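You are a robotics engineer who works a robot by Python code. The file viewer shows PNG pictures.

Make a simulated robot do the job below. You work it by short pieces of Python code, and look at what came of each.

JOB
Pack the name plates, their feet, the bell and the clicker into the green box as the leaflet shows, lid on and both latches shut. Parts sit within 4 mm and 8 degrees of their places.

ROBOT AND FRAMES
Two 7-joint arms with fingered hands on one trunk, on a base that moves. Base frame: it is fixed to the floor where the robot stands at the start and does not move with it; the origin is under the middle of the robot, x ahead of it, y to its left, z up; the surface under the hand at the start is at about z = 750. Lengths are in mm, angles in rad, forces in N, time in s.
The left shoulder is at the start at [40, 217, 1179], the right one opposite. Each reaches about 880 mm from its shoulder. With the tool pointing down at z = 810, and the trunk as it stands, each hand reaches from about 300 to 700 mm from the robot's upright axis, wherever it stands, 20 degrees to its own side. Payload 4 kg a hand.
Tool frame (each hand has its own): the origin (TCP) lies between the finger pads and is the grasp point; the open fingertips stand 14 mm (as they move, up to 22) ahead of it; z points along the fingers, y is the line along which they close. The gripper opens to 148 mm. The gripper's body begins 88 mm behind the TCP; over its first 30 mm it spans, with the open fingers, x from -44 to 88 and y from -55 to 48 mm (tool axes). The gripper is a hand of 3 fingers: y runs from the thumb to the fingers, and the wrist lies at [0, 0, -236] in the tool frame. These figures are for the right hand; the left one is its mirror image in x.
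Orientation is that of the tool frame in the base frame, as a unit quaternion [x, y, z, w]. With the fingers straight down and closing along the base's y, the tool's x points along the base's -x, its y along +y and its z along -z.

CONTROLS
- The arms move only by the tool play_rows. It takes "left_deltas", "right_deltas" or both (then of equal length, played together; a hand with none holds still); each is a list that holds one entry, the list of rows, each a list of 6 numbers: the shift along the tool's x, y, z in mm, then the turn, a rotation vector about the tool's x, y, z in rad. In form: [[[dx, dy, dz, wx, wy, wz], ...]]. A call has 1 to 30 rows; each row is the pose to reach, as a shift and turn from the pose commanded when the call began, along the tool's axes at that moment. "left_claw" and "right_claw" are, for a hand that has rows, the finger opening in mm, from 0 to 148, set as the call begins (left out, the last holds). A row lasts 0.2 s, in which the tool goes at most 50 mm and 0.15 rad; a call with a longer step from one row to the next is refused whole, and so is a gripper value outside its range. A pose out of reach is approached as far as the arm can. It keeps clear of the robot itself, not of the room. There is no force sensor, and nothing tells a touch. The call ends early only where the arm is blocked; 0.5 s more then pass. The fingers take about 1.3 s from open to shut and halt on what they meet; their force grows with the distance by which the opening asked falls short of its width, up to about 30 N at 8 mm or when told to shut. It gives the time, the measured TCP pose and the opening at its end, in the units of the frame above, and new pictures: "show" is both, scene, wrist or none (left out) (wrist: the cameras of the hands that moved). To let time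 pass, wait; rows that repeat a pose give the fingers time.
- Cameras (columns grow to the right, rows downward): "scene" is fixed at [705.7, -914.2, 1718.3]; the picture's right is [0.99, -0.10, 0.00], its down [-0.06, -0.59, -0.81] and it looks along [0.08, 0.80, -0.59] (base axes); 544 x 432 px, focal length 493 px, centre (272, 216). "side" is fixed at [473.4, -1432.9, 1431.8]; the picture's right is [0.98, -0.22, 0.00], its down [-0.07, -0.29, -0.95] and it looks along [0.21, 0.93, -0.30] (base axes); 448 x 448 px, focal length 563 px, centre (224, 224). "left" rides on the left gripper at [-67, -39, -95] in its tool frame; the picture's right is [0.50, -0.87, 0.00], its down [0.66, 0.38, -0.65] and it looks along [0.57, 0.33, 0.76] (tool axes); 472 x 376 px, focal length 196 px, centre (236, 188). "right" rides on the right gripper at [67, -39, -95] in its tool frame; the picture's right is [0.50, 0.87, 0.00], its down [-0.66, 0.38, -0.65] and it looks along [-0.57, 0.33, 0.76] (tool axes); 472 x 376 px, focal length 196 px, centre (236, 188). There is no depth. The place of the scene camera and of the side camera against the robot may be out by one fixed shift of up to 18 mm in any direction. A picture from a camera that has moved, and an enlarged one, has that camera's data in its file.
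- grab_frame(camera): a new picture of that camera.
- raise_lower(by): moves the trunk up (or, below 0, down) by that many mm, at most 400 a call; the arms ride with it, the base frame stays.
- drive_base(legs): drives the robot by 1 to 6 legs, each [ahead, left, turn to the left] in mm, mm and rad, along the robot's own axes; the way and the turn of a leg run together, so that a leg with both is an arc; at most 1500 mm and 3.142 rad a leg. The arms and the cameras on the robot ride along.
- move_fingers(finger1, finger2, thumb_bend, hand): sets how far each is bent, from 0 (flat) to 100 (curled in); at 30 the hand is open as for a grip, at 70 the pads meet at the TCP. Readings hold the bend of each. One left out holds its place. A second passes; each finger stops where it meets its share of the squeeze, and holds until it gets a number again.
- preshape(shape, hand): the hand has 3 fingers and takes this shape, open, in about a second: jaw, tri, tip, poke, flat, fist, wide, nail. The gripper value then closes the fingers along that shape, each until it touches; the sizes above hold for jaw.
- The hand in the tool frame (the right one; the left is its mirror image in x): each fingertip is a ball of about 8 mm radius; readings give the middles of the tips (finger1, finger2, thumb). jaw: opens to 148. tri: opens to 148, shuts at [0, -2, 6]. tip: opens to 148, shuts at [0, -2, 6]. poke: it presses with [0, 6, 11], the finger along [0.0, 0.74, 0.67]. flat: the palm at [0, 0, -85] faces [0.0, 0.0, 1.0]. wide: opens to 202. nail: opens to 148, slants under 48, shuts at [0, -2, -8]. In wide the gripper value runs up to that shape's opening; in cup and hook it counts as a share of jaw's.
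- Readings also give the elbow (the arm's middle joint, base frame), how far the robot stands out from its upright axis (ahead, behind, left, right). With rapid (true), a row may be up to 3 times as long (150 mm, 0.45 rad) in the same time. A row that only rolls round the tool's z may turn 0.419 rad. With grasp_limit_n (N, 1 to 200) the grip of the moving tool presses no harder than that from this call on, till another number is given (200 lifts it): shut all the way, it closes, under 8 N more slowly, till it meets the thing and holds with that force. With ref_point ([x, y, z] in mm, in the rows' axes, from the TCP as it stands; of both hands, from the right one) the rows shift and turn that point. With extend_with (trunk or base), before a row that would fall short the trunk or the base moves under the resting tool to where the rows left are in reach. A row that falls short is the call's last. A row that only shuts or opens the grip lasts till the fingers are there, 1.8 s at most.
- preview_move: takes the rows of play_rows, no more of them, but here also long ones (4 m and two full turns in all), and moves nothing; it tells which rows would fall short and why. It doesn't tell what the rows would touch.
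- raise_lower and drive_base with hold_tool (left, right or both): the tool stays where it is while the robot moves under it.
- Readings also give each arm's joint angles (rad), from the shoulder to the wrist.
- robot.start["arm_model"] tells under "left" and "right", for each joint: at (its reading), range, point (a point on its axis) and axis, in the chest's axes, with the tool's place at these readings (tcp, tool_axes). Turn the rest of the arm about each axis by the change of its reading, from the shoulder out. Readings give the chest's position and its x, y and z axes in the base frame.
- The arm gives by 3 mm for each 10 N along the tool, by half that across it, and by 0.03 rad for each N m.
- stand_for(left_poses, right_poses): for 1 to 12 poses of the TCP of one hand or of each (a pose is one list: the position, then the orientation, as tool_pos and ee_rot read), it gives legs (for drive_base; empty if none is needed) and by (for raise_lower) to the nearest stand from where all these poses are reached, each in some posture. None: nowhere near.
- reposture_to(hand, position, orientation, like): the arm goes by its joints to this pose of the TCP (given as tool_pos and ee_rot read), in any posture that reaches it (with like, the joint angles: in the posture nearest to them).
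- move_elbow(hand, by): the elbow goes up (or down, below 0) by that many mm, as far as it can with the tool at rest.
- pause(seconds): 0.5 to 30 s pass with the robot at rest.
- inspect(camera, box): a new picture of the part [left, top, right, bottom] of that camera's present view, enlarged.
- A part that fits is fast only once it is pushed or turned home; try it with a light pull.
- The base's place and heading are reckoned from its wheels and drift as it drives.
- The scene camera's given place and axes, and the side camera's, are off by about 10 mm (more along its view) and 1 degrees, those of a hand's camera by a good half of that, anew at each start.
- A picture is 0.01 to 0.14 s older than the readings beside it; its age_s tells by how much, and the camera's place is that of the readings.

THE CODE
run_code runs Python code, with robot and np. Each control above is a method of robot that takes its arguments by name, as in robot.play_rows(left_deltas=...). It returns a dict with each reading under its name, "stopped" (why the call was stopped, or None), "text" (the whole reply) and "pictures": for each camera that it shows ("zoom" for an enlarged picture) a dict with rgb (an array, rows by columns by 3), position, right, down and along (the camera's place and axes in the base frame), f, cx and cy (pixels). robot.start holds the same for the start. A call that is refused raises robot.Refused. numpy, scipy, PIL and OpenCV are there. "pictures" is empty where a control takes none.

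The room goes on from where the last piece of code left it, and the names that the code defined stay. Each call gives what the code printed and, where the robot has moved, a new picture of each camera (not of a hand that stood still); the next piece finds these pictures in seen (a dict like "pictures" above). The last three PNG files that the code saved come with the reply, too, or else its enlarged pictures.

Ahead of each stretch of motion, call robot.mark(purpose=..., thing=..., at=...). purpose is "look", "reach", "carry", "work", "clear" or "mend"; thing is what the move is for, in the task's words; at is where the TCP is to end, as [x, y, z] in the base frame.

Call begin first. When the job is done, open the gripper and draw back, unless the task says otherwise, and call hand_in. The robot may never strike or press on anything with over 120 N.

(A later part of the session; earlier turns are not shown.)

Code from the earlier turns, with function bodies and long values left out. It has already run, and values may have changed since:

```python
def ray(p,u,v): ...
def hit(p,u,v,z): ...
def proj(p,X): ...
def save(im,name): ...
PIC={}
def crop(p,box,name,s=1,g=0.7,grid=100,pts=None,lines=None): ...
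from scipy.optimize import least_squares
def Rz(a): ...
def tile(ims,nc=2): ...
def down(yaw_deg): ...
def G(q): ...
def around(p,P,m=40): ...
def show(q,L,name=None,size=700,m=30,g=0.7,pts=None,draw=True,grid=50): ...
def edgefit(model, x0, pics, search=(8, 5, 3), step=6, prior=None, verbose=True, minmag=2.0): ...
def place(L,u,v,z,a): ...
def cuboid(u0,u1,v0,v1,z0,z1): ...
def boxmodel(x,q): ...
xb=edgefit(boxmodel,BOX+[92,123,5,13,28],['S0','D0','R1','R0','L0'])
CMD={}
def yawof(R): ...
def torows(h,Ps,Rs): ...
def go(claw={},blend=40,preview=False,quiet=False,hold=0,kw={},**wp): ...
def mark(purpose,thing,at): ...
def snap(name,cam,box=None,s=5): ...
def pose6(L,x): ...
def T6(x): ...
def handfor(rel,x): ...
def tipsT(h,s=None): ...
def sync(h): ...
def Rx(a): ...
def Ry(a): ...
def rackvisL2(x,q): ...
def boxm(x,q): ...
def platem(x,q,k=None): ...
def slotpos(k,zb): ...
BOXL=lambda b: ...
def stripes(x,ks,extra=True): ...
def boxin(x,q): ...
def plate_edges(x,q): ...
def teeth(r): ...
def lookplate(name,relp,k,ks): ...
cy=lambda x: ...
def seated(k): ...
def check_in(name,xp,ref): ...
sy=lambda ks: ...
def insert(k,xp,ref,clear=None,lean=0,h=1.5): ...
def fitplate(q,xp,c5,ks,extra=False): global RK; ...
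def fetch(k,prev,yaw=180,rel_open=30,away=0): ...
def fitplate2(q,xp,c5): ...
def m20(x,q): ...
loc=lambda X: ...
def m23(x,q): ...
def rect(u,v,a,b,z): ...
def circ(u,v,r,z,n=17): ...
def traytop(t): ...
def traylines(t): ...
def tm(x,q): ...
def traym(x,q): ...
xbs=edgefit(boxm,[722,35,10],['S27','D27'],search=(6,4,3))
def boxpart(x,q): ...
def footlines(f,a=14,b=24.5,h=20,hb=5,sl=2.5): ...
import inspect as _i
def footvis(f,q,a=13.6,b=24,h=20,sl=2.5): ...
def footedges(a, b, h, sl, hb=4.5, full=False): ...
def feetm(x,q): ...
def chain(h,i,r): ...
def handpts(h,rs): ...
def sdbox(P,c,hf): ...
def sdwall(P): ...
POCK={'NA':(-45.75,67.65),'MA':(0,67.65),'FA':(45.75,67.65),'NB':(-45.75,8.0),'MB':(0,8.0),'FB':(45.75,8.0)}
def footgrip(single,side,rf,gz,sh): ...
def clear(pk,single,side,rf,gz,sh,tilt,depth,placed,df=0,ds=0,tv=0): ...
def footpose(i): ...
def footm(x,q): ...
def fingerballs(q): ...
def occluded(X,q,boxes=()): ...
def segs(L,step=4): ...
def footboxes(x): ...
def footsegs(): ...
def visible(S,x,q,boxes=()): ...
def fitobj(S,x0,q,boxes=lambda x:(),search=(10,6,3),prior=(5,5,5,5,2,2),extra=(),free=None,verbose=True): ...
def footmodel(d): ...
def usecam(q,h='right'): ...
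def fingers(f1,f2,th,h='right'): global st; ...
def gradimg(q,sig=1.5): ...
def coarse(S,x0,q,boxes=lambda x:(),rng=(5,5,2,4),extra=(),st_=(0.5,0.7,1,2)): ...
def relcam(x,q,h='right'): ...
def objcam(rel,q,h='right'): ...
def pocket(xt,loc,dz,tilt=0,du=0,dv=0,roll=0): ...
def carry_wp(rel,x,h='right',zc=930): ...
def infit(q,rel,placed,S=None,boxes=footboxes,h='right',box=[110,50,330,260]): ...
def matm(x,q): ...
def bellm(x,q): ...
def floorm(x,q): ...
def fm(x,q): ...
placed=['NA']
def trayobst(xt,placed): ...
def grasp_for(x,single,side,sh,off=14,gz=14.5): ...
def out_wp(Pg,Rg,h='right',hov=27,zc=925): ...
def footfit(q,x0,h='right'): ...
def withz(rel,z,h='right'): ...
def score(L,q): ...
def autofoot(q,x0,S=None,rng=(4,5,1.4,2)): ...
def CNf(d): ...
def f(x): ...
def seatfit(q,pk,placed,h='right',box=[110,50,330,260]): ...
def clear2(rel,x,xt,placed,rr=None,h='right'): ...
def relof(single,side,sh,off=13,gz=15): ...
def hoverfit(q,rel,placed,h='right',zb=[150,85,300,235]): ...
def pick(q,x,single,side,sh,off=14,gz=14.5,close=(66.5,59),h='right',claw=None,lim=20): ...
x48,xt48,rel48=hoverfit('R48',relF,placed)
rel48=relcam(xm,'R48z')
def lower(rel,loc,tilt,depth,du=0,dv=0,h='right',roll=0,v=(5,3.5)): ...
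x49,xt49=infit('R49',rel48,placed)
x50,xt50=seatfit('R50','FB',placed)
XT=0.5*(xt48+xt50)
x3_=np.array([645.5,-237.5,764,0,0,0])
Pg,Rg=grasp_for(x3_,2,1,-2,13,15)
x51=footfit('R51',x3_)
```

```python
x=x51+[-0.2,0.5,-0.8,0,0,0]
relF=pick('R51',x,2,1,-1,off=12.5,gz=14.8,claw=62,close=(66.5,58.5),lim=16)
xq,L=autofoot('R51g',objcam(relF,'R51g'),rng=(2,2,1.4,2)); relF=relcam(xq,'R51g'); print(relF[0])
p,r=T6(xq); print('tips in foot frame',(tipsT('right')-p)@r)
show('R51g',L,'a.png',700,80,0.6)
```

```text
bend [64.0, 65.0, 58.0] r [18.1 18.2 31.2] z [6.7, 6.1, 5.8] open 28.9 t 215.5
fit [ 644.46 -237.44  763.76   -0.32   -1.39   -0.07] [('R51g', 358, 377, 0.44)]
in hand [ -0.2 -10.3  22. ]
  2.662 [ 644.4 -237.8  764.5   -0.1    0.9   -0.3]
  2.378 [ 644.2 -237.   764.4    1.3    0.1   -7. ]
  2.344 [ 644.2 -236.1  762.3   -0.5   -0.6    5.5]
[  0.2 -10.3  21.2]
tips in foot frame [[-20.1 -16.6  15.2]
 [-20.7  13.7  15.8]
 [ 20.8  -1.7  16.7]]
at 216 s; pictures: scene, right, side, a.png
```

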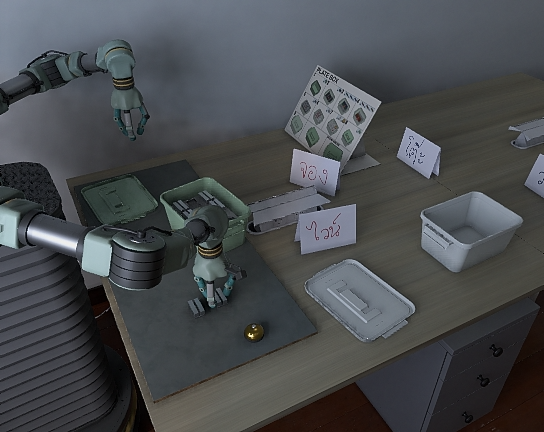

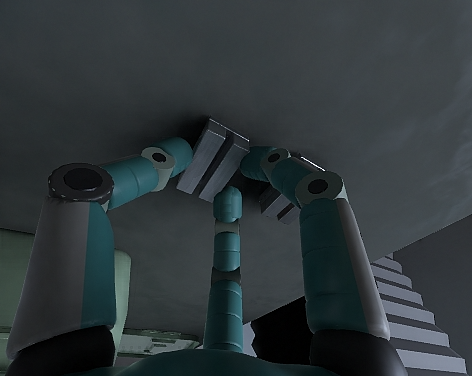

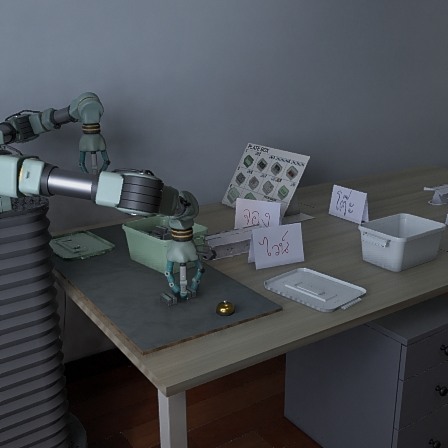

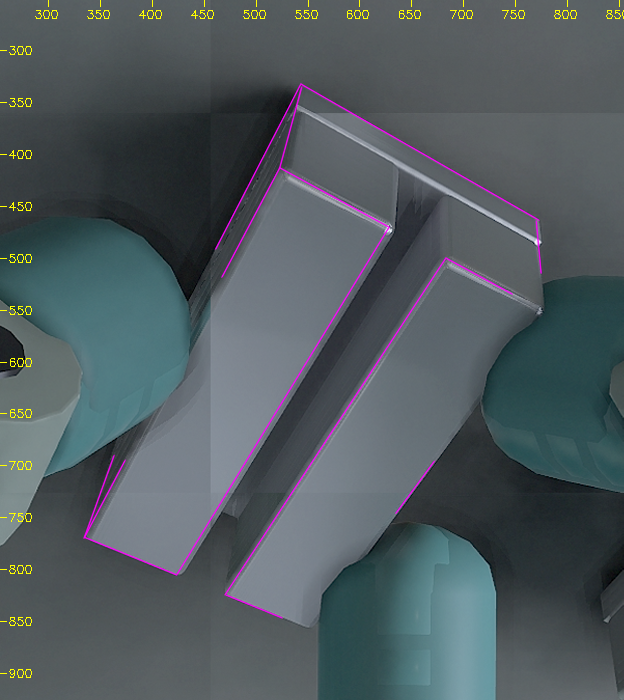

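```python
def carry_wp(rel,x,h='right',zc=930):
    P1,R1=handfor(rel,x); P0,R0=CMD[h]; d=P1-P0; d[2]=0; d/=np.linalg.norm(d); ax=R1[:,2]/R1[2,2]
    return [(P0+[0,0,4],R0,2.5),(P0+[0,0,45],R0,25),(np.r_[(P0+d*30)[:2],zc],R0,46),(P1+ax*(zc+8-P1[2]),R1,46),(P1+ax*22,R1,24),(P1,R1,10)]
xh=pocket(XT,POCK['MA'],13,-1.5); mark('carry','foot',handfor(relF,pocket(XT,POCK['MA'],-1,-1.5))[0])
go(right=carry_wp(relF,xh),blend=[0,22,40,28,8])
x52,xt52,rel52=hoverfit('R52',relF,placed); print('foot',x52,'want',pocket(xt52,POCK['MA'],10,-1.5))
for t in(2,0,-2,-4): print(t,clear2(rel52,pocket(xt52,POCK['MA'],-1.5,t),xt52,placed))
```

```text
18 rows
right at [702.4  97.5 876.4] yaw -170.0 z-axis [ 0.039  0.009 -0.999] off [ 1.9 -1.5  0.7] [-0.1 -0.  -0.3] open 25.8 bend [68.0, 68.0, 57.0] 
   tips [[10.2, 6.1, 5.5], [-11.3, 5.3, 4.9], [0.0, -32.5, 6.9]] q [1.573, 0.138, -1.751, 1.232, -2.039, 1.644, 0.485] elbow [ 548.1 -145.2 1161. ]
t 220.3 stopped None chest z 1165.0
  2.626 [715.5 100.  856.4  10.4   2.3  -0.5]
  2.626 [715.5 100.  856.4  10.4   2.2  -0.5]
  2.626 [715.5 100.  856.4  10.4   2.2  -0.5]
fit [ 722.7    34.82  841.99 -170.11] [('R52', 454, 2976, 0.47)]
in hand [  0.8 -11.9  21. ] was [  0.2 -10.3  21.2] turn [-3.8  0.5 -0.8]
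foot [715.5 100.  856.4  10.4   2.3  -0.5] want [711.1 101.5 852.    9.9  -1.5   0. ]
2 {'tray': 4.2, 'NA': 2.5, 'FA': 1.0}
0 {'tray': 3.6, 'NA': 1.5, 'FA': 2.1}
-2 {'wall': 7.6, 'tray': 2.9, 'NA': 0.4, 'FA': 3.3}
-4 {'wall': 7.0, 'tray': 2.2, 'NA': -0.7, 'NB': 7.9, 'FA': 4.4}
at 220 s; pictures: scene, right, side, a.png
```

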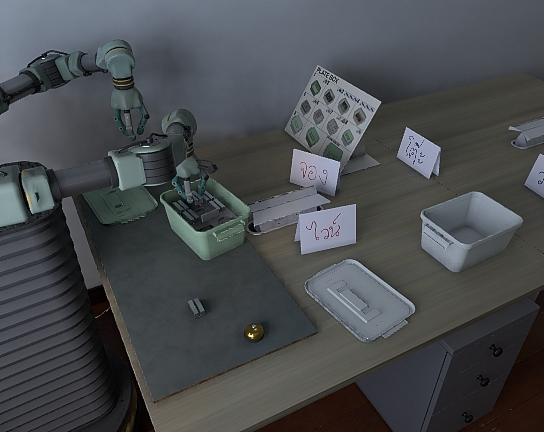

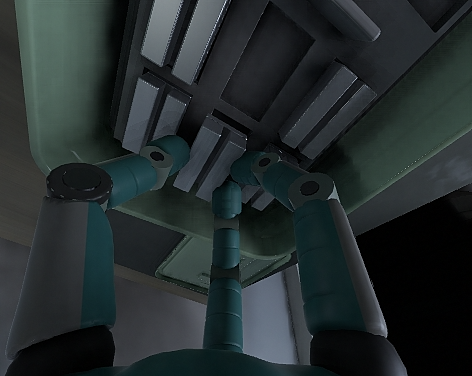

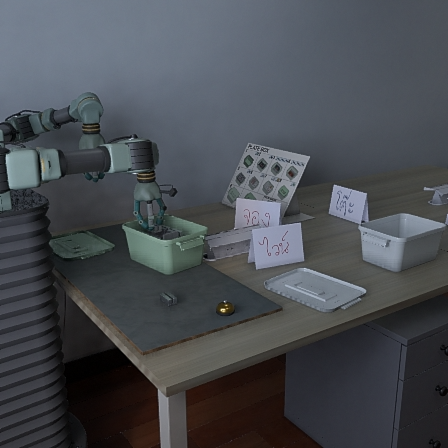

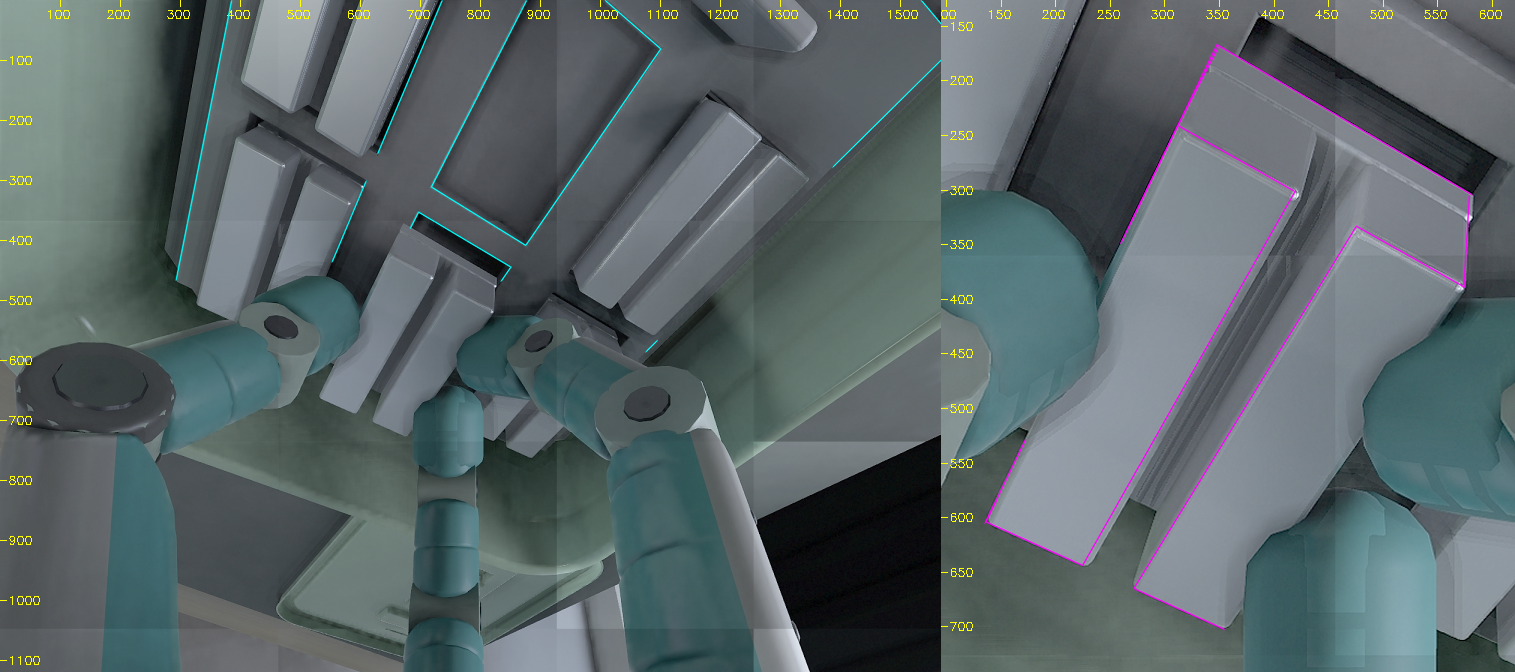

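```python
XT=xt52.copy(); usecam('R52z'); lower(rel52,POCK['MA'],0.5,1.2,0.2,-0.5,v=(4,3))
x53,xt53=infit('R53',rel52,placed); print('foot',x53,'want',pocket(xt53,POCK['MA'],-1.2,0.5), relcam(x53,'R53')[0],rel52[0])
```

```text
5 rows
right at [696.4  99.8 862.4] yaw -170.5 z-axis [ 0.069  0.023 -0.997] off [-1.6  0.5  1.5] [-0.1 -0.1  0.1] open 25.8 bend [68.0, 68.0, 57.0] 
   tips [[10.2, 6.1, 5.5], [-11.3, 5.3, 4.9], [0.0, -32.5, 6.9]] q [1.545, 0.159, -1.749, 1.293, -2.082, 1.597, 0.567] elbow [ 548.  -147.3 1150.7]
t 221.7 stopped None chest z 1165.0
fit [711.78 100.46 841.04   9.84   0.2   -0.29] [('R53', 286, 301, 0.42)]
fit [ 722.73   33.87  840.51 -170.19] [('R53', 637, 5869, 0.49)]
foot [711.8 100.5 841.    9.8   0.2  -0.3] want [711.2 100.5 839.3   9.8   0.5   0. ] [  1.  -12.1  20.8] [  0.8 -11.9  21. ]
at 222 s; pictures: scene, right, side, a.png
```

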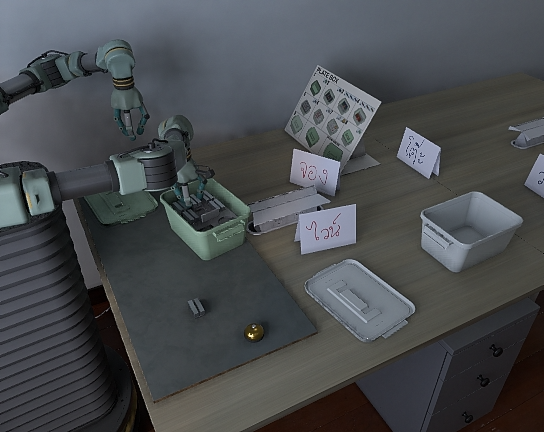

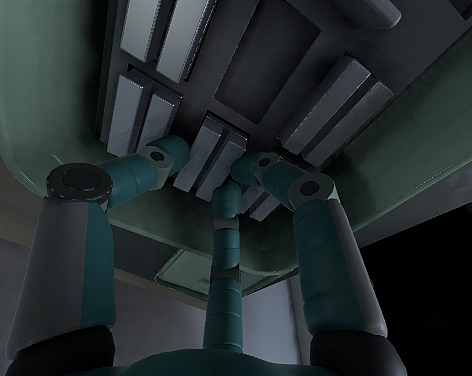

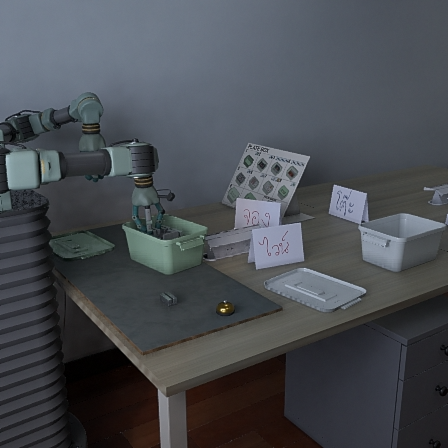

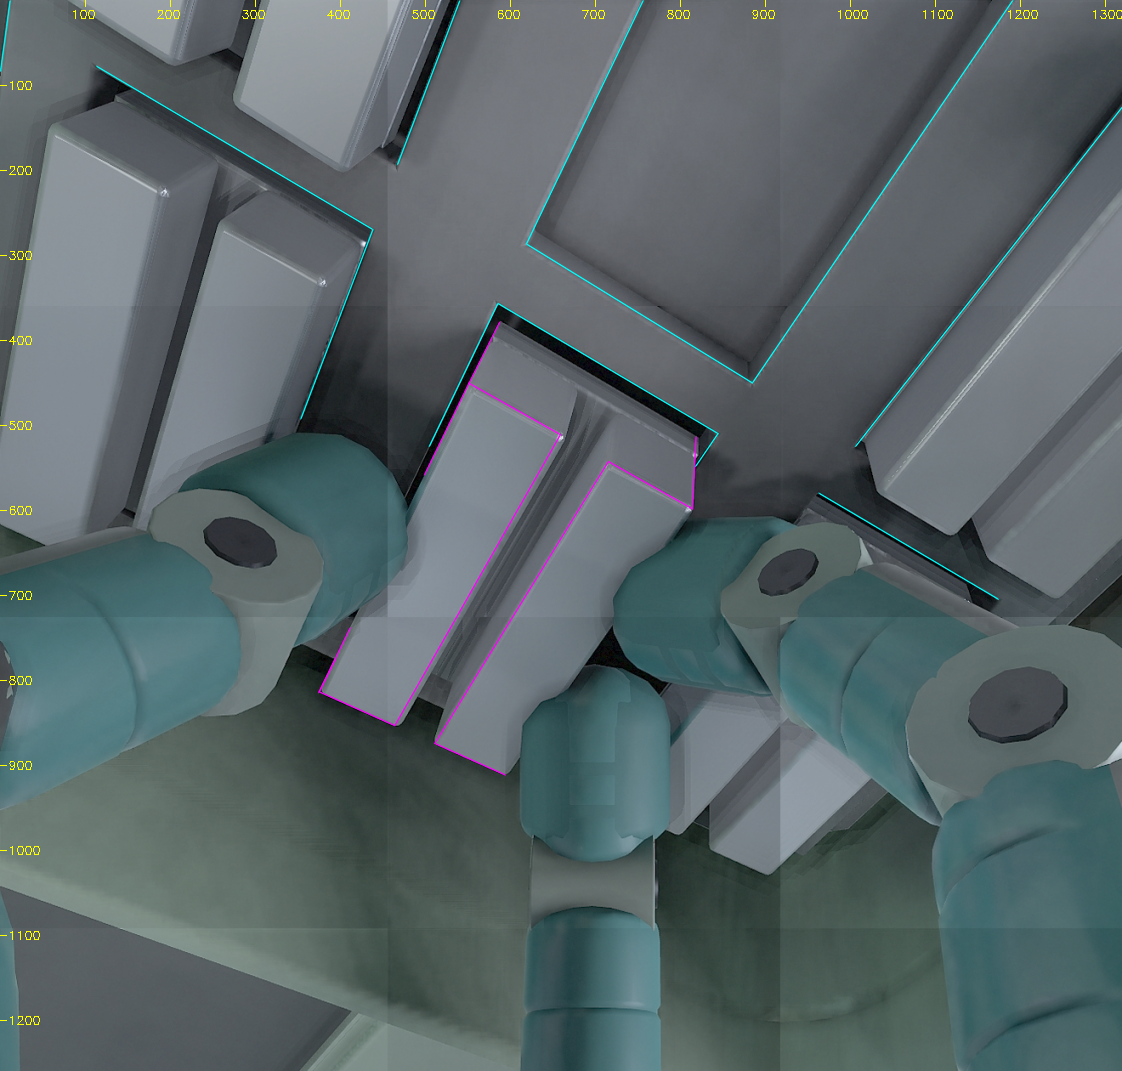

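```python
P,R=CMD['right']; go(right=[(P+[-0.3,0,-1.6],R,3)],quiet=True)
mark('clear','foot',CMD['right'][0]); XT=xt53.copy()
fingers(63.7,63.7,54.3)
x54,xt54=seatfit('R54','MA',placed); placed.append('MA')
```

```text
bend [63.0, 64.0, 56.0] r [22.1 19.5 36. ] z [4.9, 5.8, 6.4] open 36.0 t 223.9
fit [ 720.     34.52  842.79 -169.81] [('R54', 380, 5848, 0.41)]
fit [708.09 100.41 840.51  10.52   0.21  -1.22] [('R54', 310, 314, 0.4)]
foot minus place [ 0.1 -0.7  2.3  0.3  0.2 -1.2]
at 224 s; pictures: scene, right, side, a.png
```

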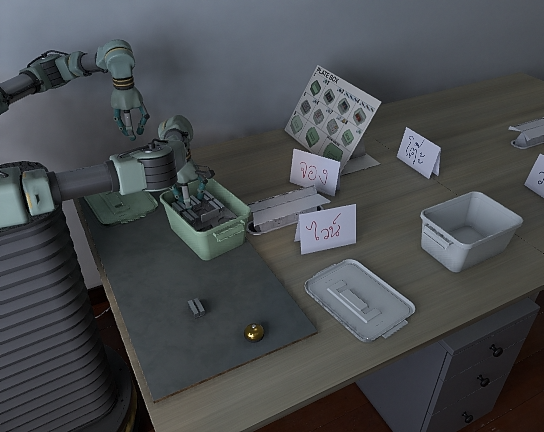

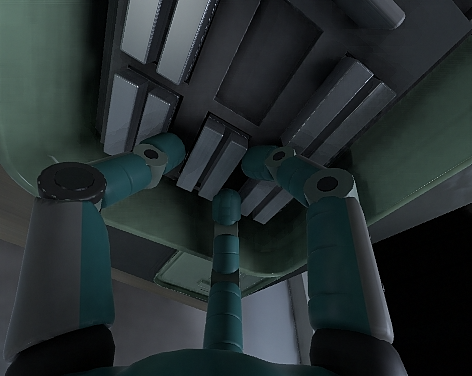

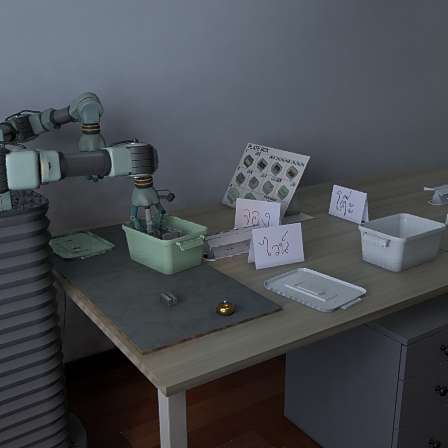

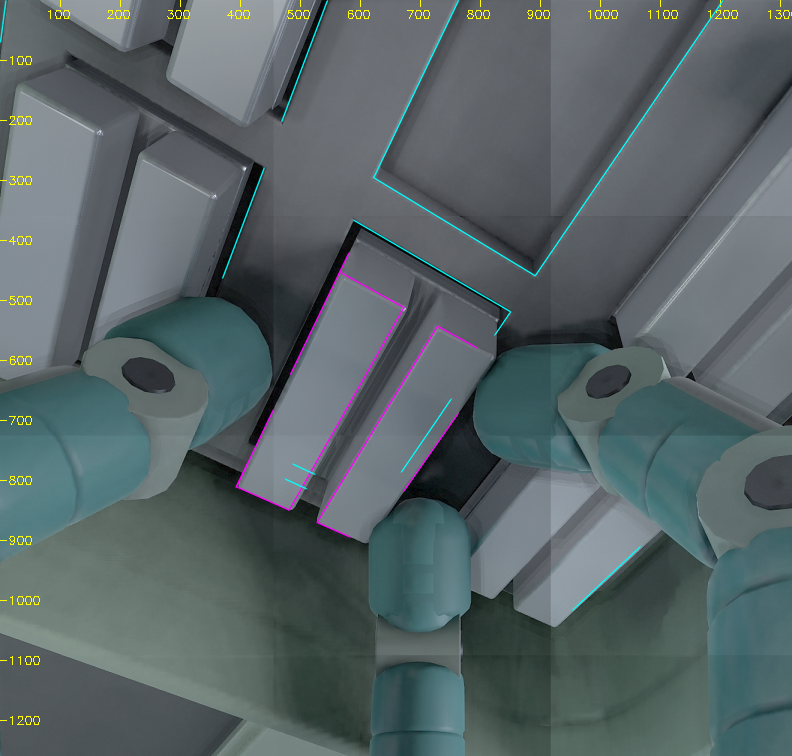

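```python
snap('L54','left',[300,50,390,130],6)
c0=hit(G('L54'),(341-300)*6,(93-50)*6,772); print(c0)
box=place(cuboid(-24,24,-14,14,0,12),c0[0],c0[1],762,0)
ims=[];qs=[]
for q in PIC:
    if PIC[q]['cam']=='left' or q in('R34','R38','R42','R44','R52','R30','R28'):
        p=G(q); uv=proj(p,[c0])[0]; H,W_=p['rgb'].shape[:2]
        if 20<uv[0]<W_-20 and 20<uv[1]<H-20 and (c0-p['position'])@p['along']>0: qs.append(q); ims.append(show(q,box,None,450,40,0.6,draw=False)); print(q,p['position'])
save(tile(ims,3),'a.png')
```

```text
[763.1 256.7 772. ]
L0 [ 498.8    8.  1166.7]
L5 [ 792.    94.4 1120.3]
L5c [ 792.    94.4 1120.3]
L6 [791.3  88.1 932.6]
L7 [782.4  76.9 929.8]
L8 [ 638.9  396.6 1101.5]
R28 [ 665.6  -40.8 1035.5]
R30 [668.4 -50.4 959.8]
L31 [ 639.5  396.9 1101.4]
R34 [715.4  26.3 964.2]
R38 [726.8 -30.3 962. ]
R42 [722.7  34.3 964.6]
R44 [735.4  26.1 964.1]
R52 [744.9  34.2 973.8]
L54 [ 638.2  398.1 1100.8]
at 224 s; pictures: none, as the robot has not moved
```

```python
ims=[show(q,box,None,520,40,0.6,draw=False) for q in('L54','L5c','L8','L0','L5','L31')]
save(tile(ims,3),'a.png')
```

```text
at 224 s; pictures: a.png
```

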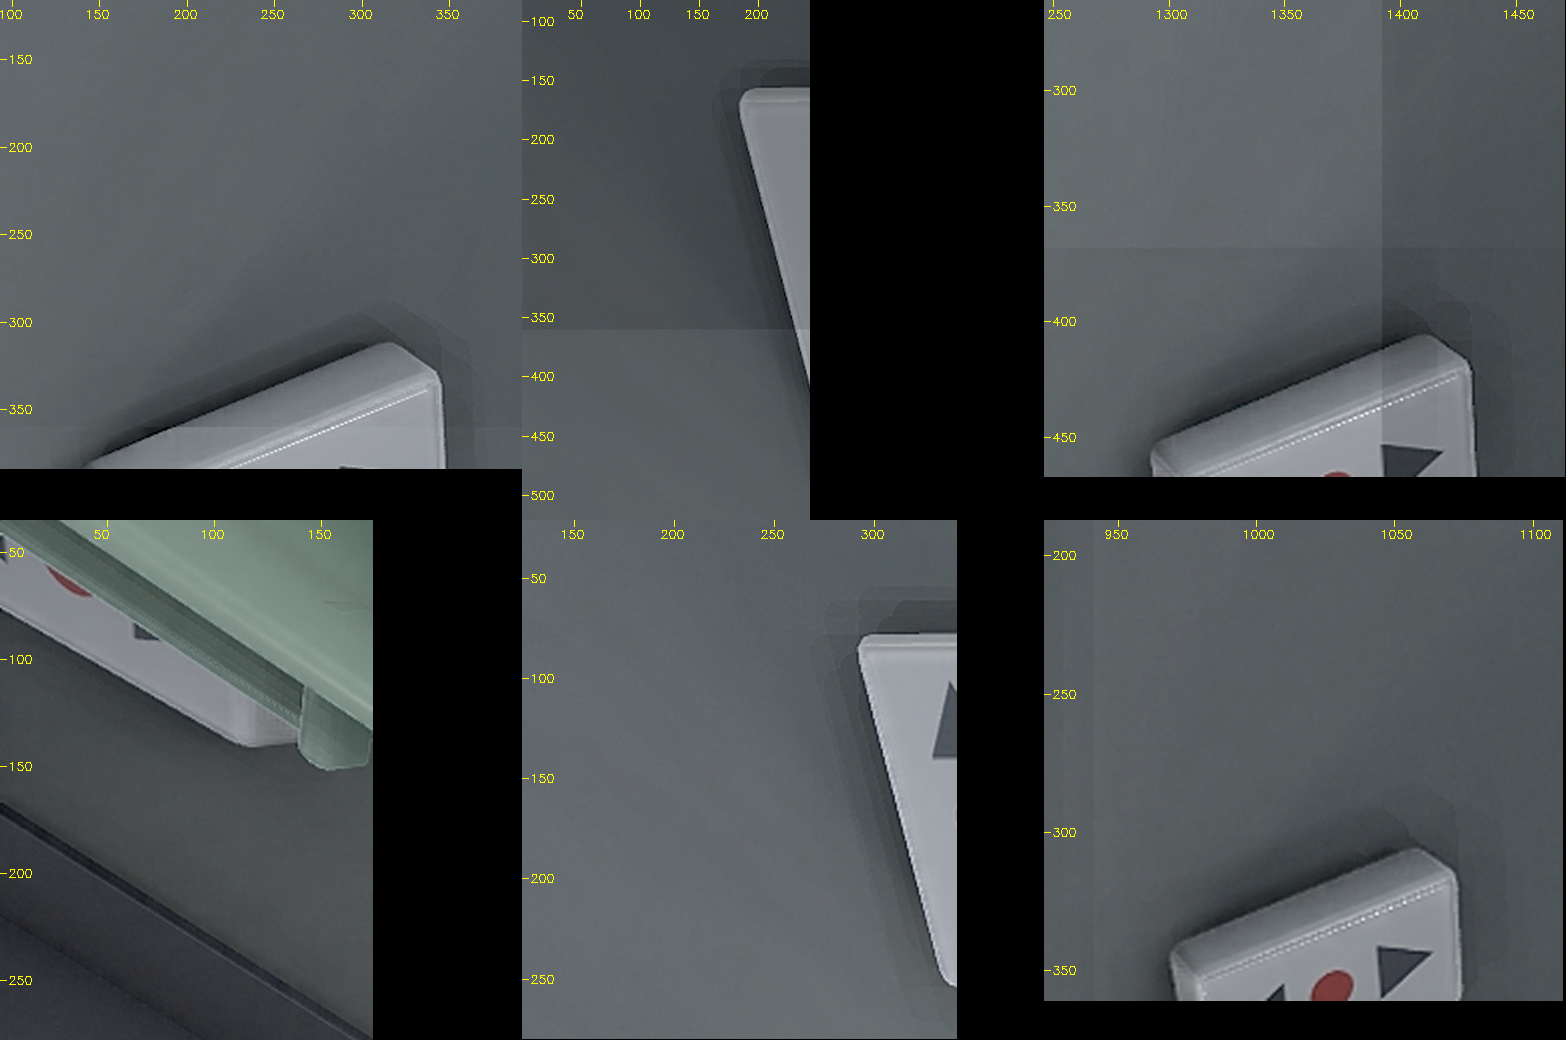

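```python
snap('L54','left',[305,80,383,142],6)
c0=hit(G('L31'),1027,358,774); print(c0)
box=place(cuboid(-24,24,-15,15,0,12),c0[0],c0[1],762,0)
ims=[show(q,box,None,600,50,0.7,draw=False) for q in('L54','L5c','L5')]
save(tile(ims,3),'a.png'); print([around(G(q),box,50) for q in('L54','L5c','L5')])
```

```text
[765.5 211.6 774. ]
[[np.float64(73.8175627110063), np.float64(91.42689309486803), np.float64(373.88741956755075), np.float64(361.730026510612)], [np.float64(148.71992245892), np.float64(80.2092273166079), np.float64(496.1095452347357), np.float64(538.1867361114963)], [np.float64(249.35996122946), np.float64(15.104613658303947), np.float64(473.05477261736786), np.float64(294.09336805574816)]]
at 224 s; pictures: a.png
```

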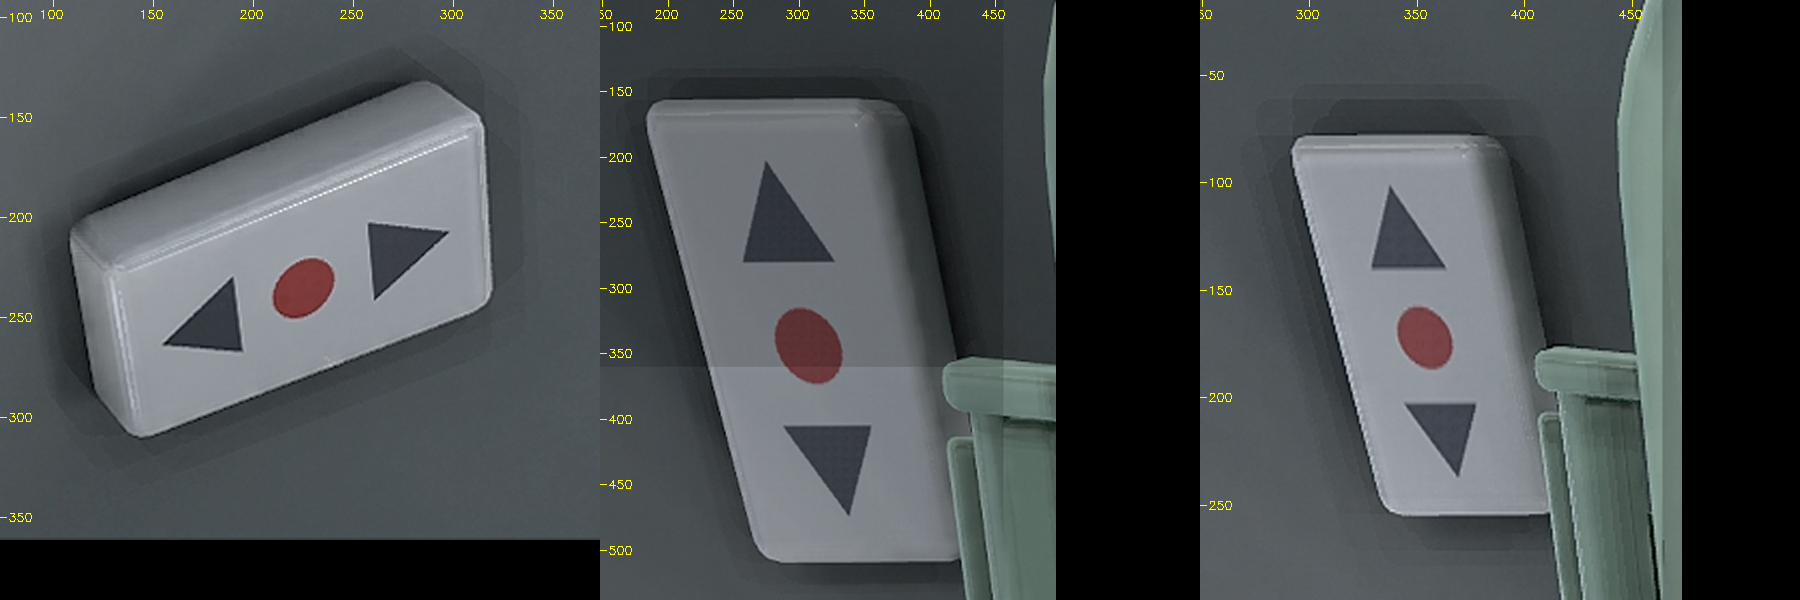

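```python
A=lambda x,y:((x+.5)/2.0+73,(y+.5)/2.0+91); B=lambda x,y:((x+.5-600)/1.31+148,(y+.5)/1.31+80)
prs=[(A(163,344),B(850,515)),(A(234,277),B(783,426)),(A(243,351),B(871,426)),(A(449,232),B(766,161)),(A(368,223),B(743,262)),(A(375,300),B(835,262))]
def tri2(p,a,q,b):
    o1,d1=ray(p,*a); o2,d2=ray(q,*b); t=np.linalg.lstsq(np.stack([d1,-d2],1),o2-o1,rcond=None)[0]; X,Y=o1+d1*t[0],o2+d2*t[1]; return (X+Y)/2,np.linalg.norm(X-Y)
for a,b in prs: print(tri2(G('L54'),a,G('L5c'),b))
def sil_box(x,q,a,b,h,rho):
    # silhouette lines of a rounded box, x=pose6 of bottom centre
    p,r=T6(x); c=r.T@(G(q)['position']-p); cen=np.array([0,0,h/2]); hf=np.array([a,b,h/2]); L=[]
    for k in range(3):
        i,j=[m for m in range(3) if m!=k]
        for si in(-1,1):
            for sj in(-1,1):
                e=cen.copy(); e[i]+=si*(hf[i]-rho); e[j]+=sj*(hf[j]-rho); d=c-e; d[k]=0
                if (d[i]*si>0)!=(d[j]*sj>0):
                    m=np.zeros(3); m[i]=si*abs(d[j]); m[j]=sj*abs(d[i]); m/=np.linalg.norm(m); t=np.zeros(3); t[k]=hf[k]-rho-0.5
                    L.append(np.array([e+rho*m-t,e+rho*m+t]))
    return pose6(L,x)
def clickprint(t0,t1,w,rd,h): return [np.array([[s*t0,-w,h],[s*t1,0,h],[s*t0,w,h],[s*t0,-w,h]]) for s in(-1,1)]+[circ(0,0,rd,h)]
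def cm(x,q):
    o=x[11:13] if q=='L5c' else np.zeros(2)
    p=np.r_[x[:2]+o,x[2],x[3],0,0]; return sil_box(p,q,x[4],x[5],x[6],2)+pose6(clickprint(*x[7:11],x[6]),p)
```

```text
(array([743.6, 212.2, 776.6]), np.float64(1.4802860895695549))
(array([753.3, 219.1, 777. ]), np.float64(1.2940320695188545))
(array([754.3, 207.3, 776.8]), np.float64(1.4206293445809337))
(array([781.6, 215.4, 776.6]), np.float64(1.151223425711186))
(array([771. , 220.6, 776.8]), np.float64(1.2403021711981115))
(array([772. , 208.7, 776.7]), np.float64(1.3955708835090221))
at 224 s; pictures: none, as the robot has not moved
```

```python
xc=edgefit(cm,[762.6,213.9,761.5,4.8,24,15,15.2,8.9,19,5.9,4.5,0,0],['L54','L5c'],search=(8,5,3),step=4,prior=[5,5,2,5,5,5,5,5,5,5,5,1,1])
save(tile([show(q,cm(xc,q),None,600,50,0.7) for q in('L54','L5c')]),'a.png')
def reach(h,P,R):
    t=robot.preview_move(**{h+'_deltas':[torows(h,[np.array(P,float)],[R])]})['text']; print(h,P,round(yawof(R)),t.split('\n')[0][:260])
for yaw in(95,155,215,275):
    reach('left',[762,214,778],down(yaw))
pk=pocket(XT,(-39.1,-67.65),0); print(pk)
for yaw in(100,160,220,280):
    reach('left',[pk[0],pk[1],860],down(yaw))
reach('right',[762,214,778],down(155))
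```

```text
fit [763.34 213.96 758.63   4.66  25.1   14.82  17.49   8.87  19.24   6.09   4.28  -1.25  -0.12] [('L54', 216, 216, 0.34), ('L5c', 336, 348, 0.19)]
left [762, 214, 778] 95 every row is in reach
left [762, 214, 778] 155 every row is in reach
left [762, 214, 778] -145 every row is in reach
left [762, 214, 778] -85 every row is in reach
[695.7 -39.5 840.5   9.8   0.    0. ]
left [np.float64(695.7292976414768), np.float64(-39.452203749483395), 860] 100 left hand would fall short: row 1 (row 1: the arm would meet the other arm; short by 228.0 mm and 0.89 rad; no clear posture reaches the last pose from here; it does with the base 100.0 mm ahead and 0.0 to the left and the trunk moved by 150.0; with extend_wit
left [np.float64(695.7292976414768), np.float64(-39.452203749483395), 860] 160 left hand would fall short: row 1 (row 1: the arm would meet the other arm; short by 231.0 mm and 0.297 rad; no clear posture reaches the last pose from here; it does with the base 100.0 mm ahead and 0.0 to the left and the trunk moved by 150.0; with extend_wi
left [np.float64(695.7292976414768), np.float64(-39.452203749483395), 860] -140 left hand would fall short: row 1 (row 1: the arm would meet the other arm; short by 229.0 mm and 0.297 rad; no clear posture reaches the last pose from here; it does with the base 100.0 mm ahead and 0.0 to the left and the trunk moved by 150.0; with extend_wi
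left [np.float64(695.7292976414768), np.float64(-39.452203749483395), 860] -80 left hand would fall short: row 1 (row 1: the arm would meet the other arm; short by 228.0 mm and 0.89 rad; no clear posture reaches the last pose from here; it does with the base 100.0 mm ahead and 0.0 to the left and the trunk moved by 150.0; with extend_wit
right [762, 214, 778] 155 right hand would fall short: row 1 (row 1: joint 2 at its end (1 is at the shoulder); short by 53.0 mm and 0.209 rad; no clear posture reaches the last pose from here; it does with the base 100.0 mm ahead and 0.0 to the left and the trunk moved by -150.0; it d
at 224 s; pictures: scene, side, a.png
```

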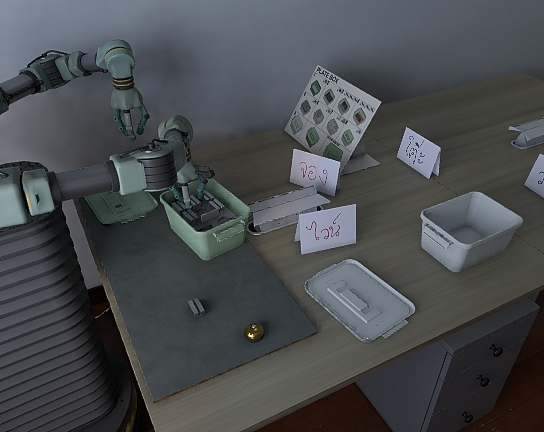

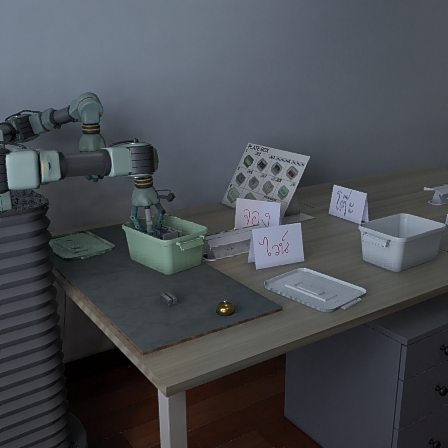

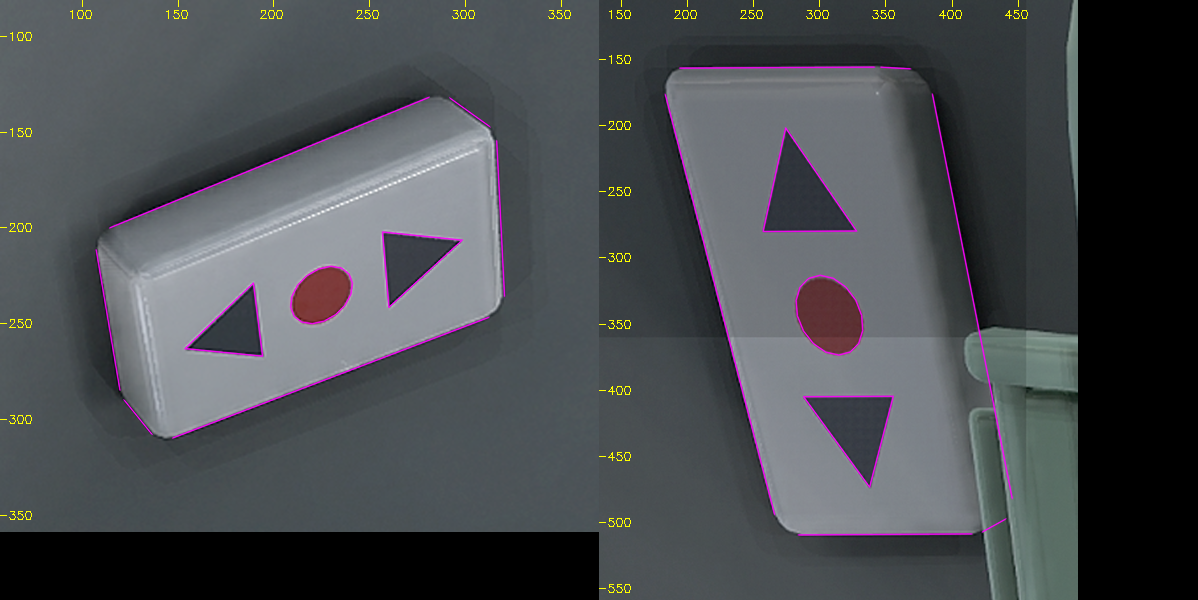

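```python
snap('S54','scene',[195,205,260,265],6); snap('D54','side',[155,222,215,280],6); snap('L54b','left',[285,110,410,200],6)
a=crop(G('S54'),[0,0,390,360],None,2.4,0.7,50); b=crop(G('D54'),[0,0,360,348],None,2.4,0.7,50); save(tile([a,b]),'a.png')
crop(G('L54b'),[0,0,750,540],'b.png',2,0.7,50)
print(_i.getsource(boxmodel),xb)
```

```text
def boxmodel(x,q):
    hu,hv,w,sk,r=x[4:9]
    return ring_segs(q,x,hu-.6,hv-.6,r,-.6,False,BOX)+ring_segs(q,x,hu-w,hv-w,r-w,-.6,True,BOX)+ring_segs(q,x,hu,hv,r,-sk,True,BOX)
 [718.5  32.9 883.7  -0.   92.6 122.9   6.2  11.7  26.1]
at 224 s; pictures: a.png, b.png
```

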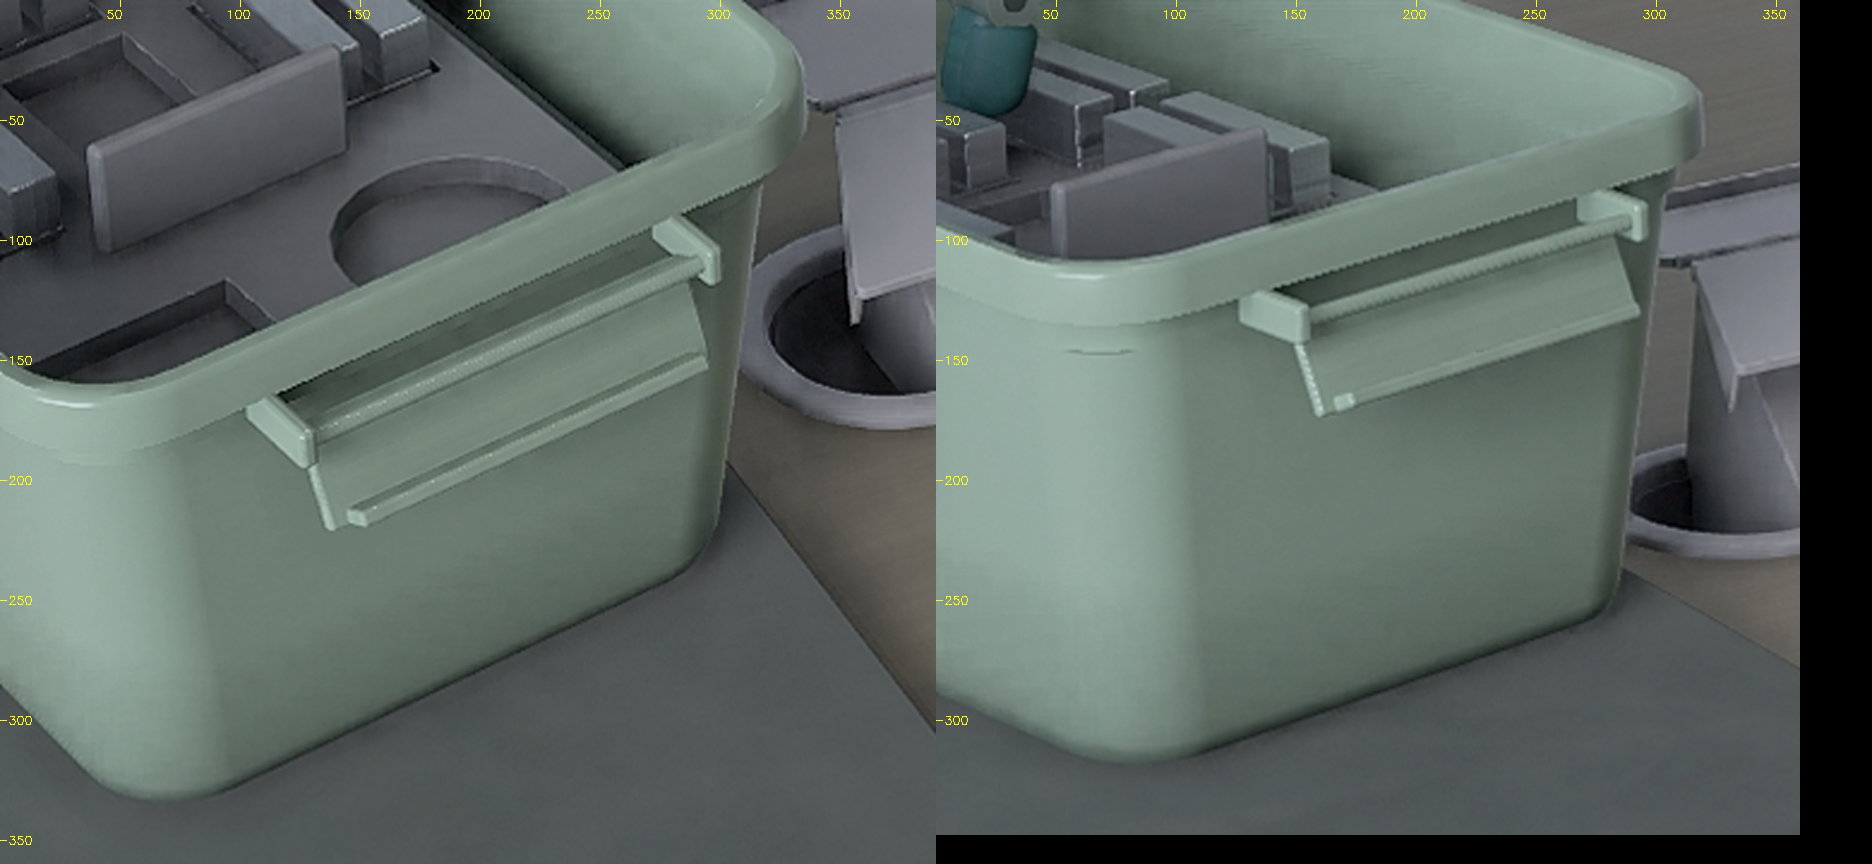

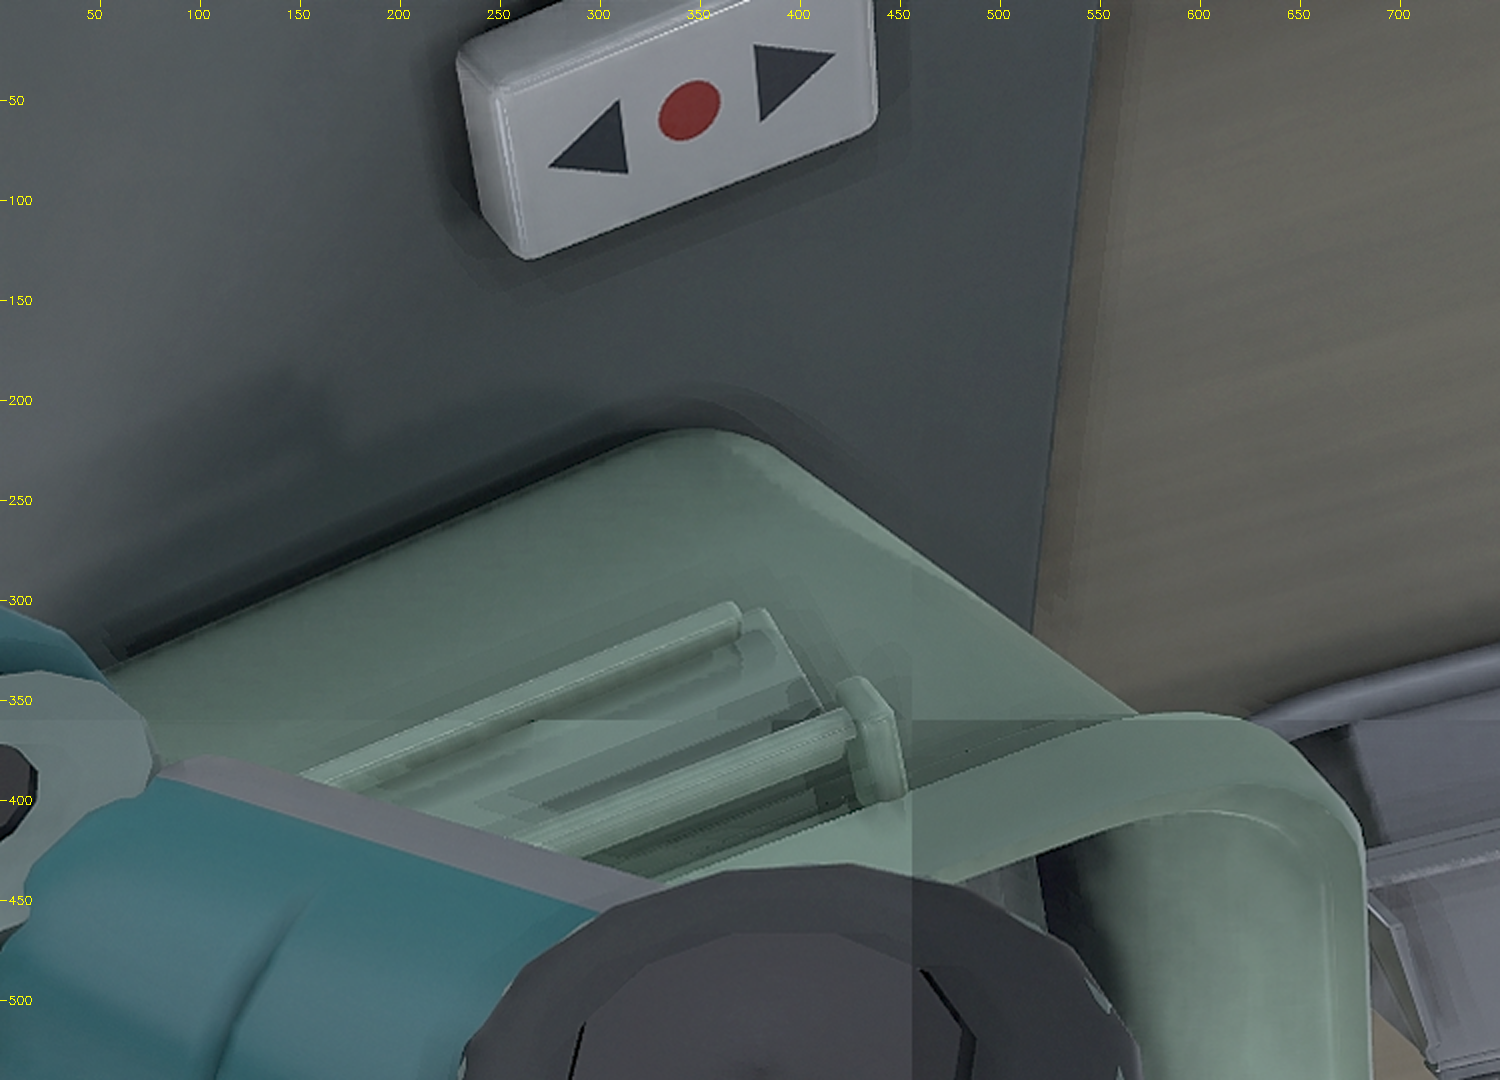

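```python
snap('Sb','scene',[150,165,260,270],6); snap('Db','side',[115,205,215,285],6)
xbs=edgefit(boxm,xbs,['Sb','Db'],search=(6,4,3))
def toB(X,xb_=None):
    xb_=xbs if xb_ is None else xb_; return (np.asarray(X,float)-[xb_[0],xb_[1],0])@Rz(np.radians(xb_[2]))
def fromB(X,xb_=None):
    xb_=xbs if xb_ is None else xb_; return np.asarray(X,float)@Rz(np.radians(xb_[2])).T+[xb_[0],xb_[1],0]
s_=lambda x,y:(x/2.4,y/2.4); d_=lambda x,y:((x-936)/2.4,y/2.4)
def sympt(name,near,far=None):
    def f(x):
        r=[]
        for sg,ob in[(-1,near),(1,far)]:
            if ob is None: continue
            X=fromB([[sg*x[0],x[1],x[2]]]); r+=list(proj(G('S54'),X)[0]-s_(*ob[0]))+list(proj(G('D54'),X)[0]-d_(*ob[1]))
        return r
    s=least_squares(f,[45,-136,860]); print(name,s.x.round(1),s.fun.round(1))
sympt('bracket top',((308,432),(1303,311)),((716,250),(1643,204)))
sympt('bracket bottom',((312,466),(1303,342)),((716,283),(1643,239)))
sympt('rod',((318,437),(1311,316)),((703,262),(1630,219)))
sympt('lip',((362,519),(1346,402)),((704,362),(1636,310)))
sympt('flap corner',((331,528),(1320,414)))
print(toB([763,214,770]))
```

```text
fit [722.17  36.17   9.94] [('Sb', 298, 312, 0.2), ('Db', 230, 258, 0.52)]
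bracket top [  47.3 -136.8  871.9] [-0.6  1.3  0.  -1.8 -0.5  0.7  0.   0.1]
bracket bottom [  47.1 -136.8  864.1] [-0.9  0.3  0.8 -0.2 -0.3  0.2  0.  -0.3]
rod [  44.6 -135.9  869.3] [-0.5  0.4 -0.1 -0.7 -0.7  1.2  0.5 -0.7]
lip [  40.2 -141.9  850.8] [-1.1  0.7  0.8 -0.9 -0.3  0.4 -0.1 -0.1]
flap corner [  43.3 -136.5  847. ] [-0. -0.  0.  0.]
[ 70.9 168.1 770. ]
at 224 s; pictures: 1597_zoom.png, 1598_zoom.png, 1599_zoom.png
```

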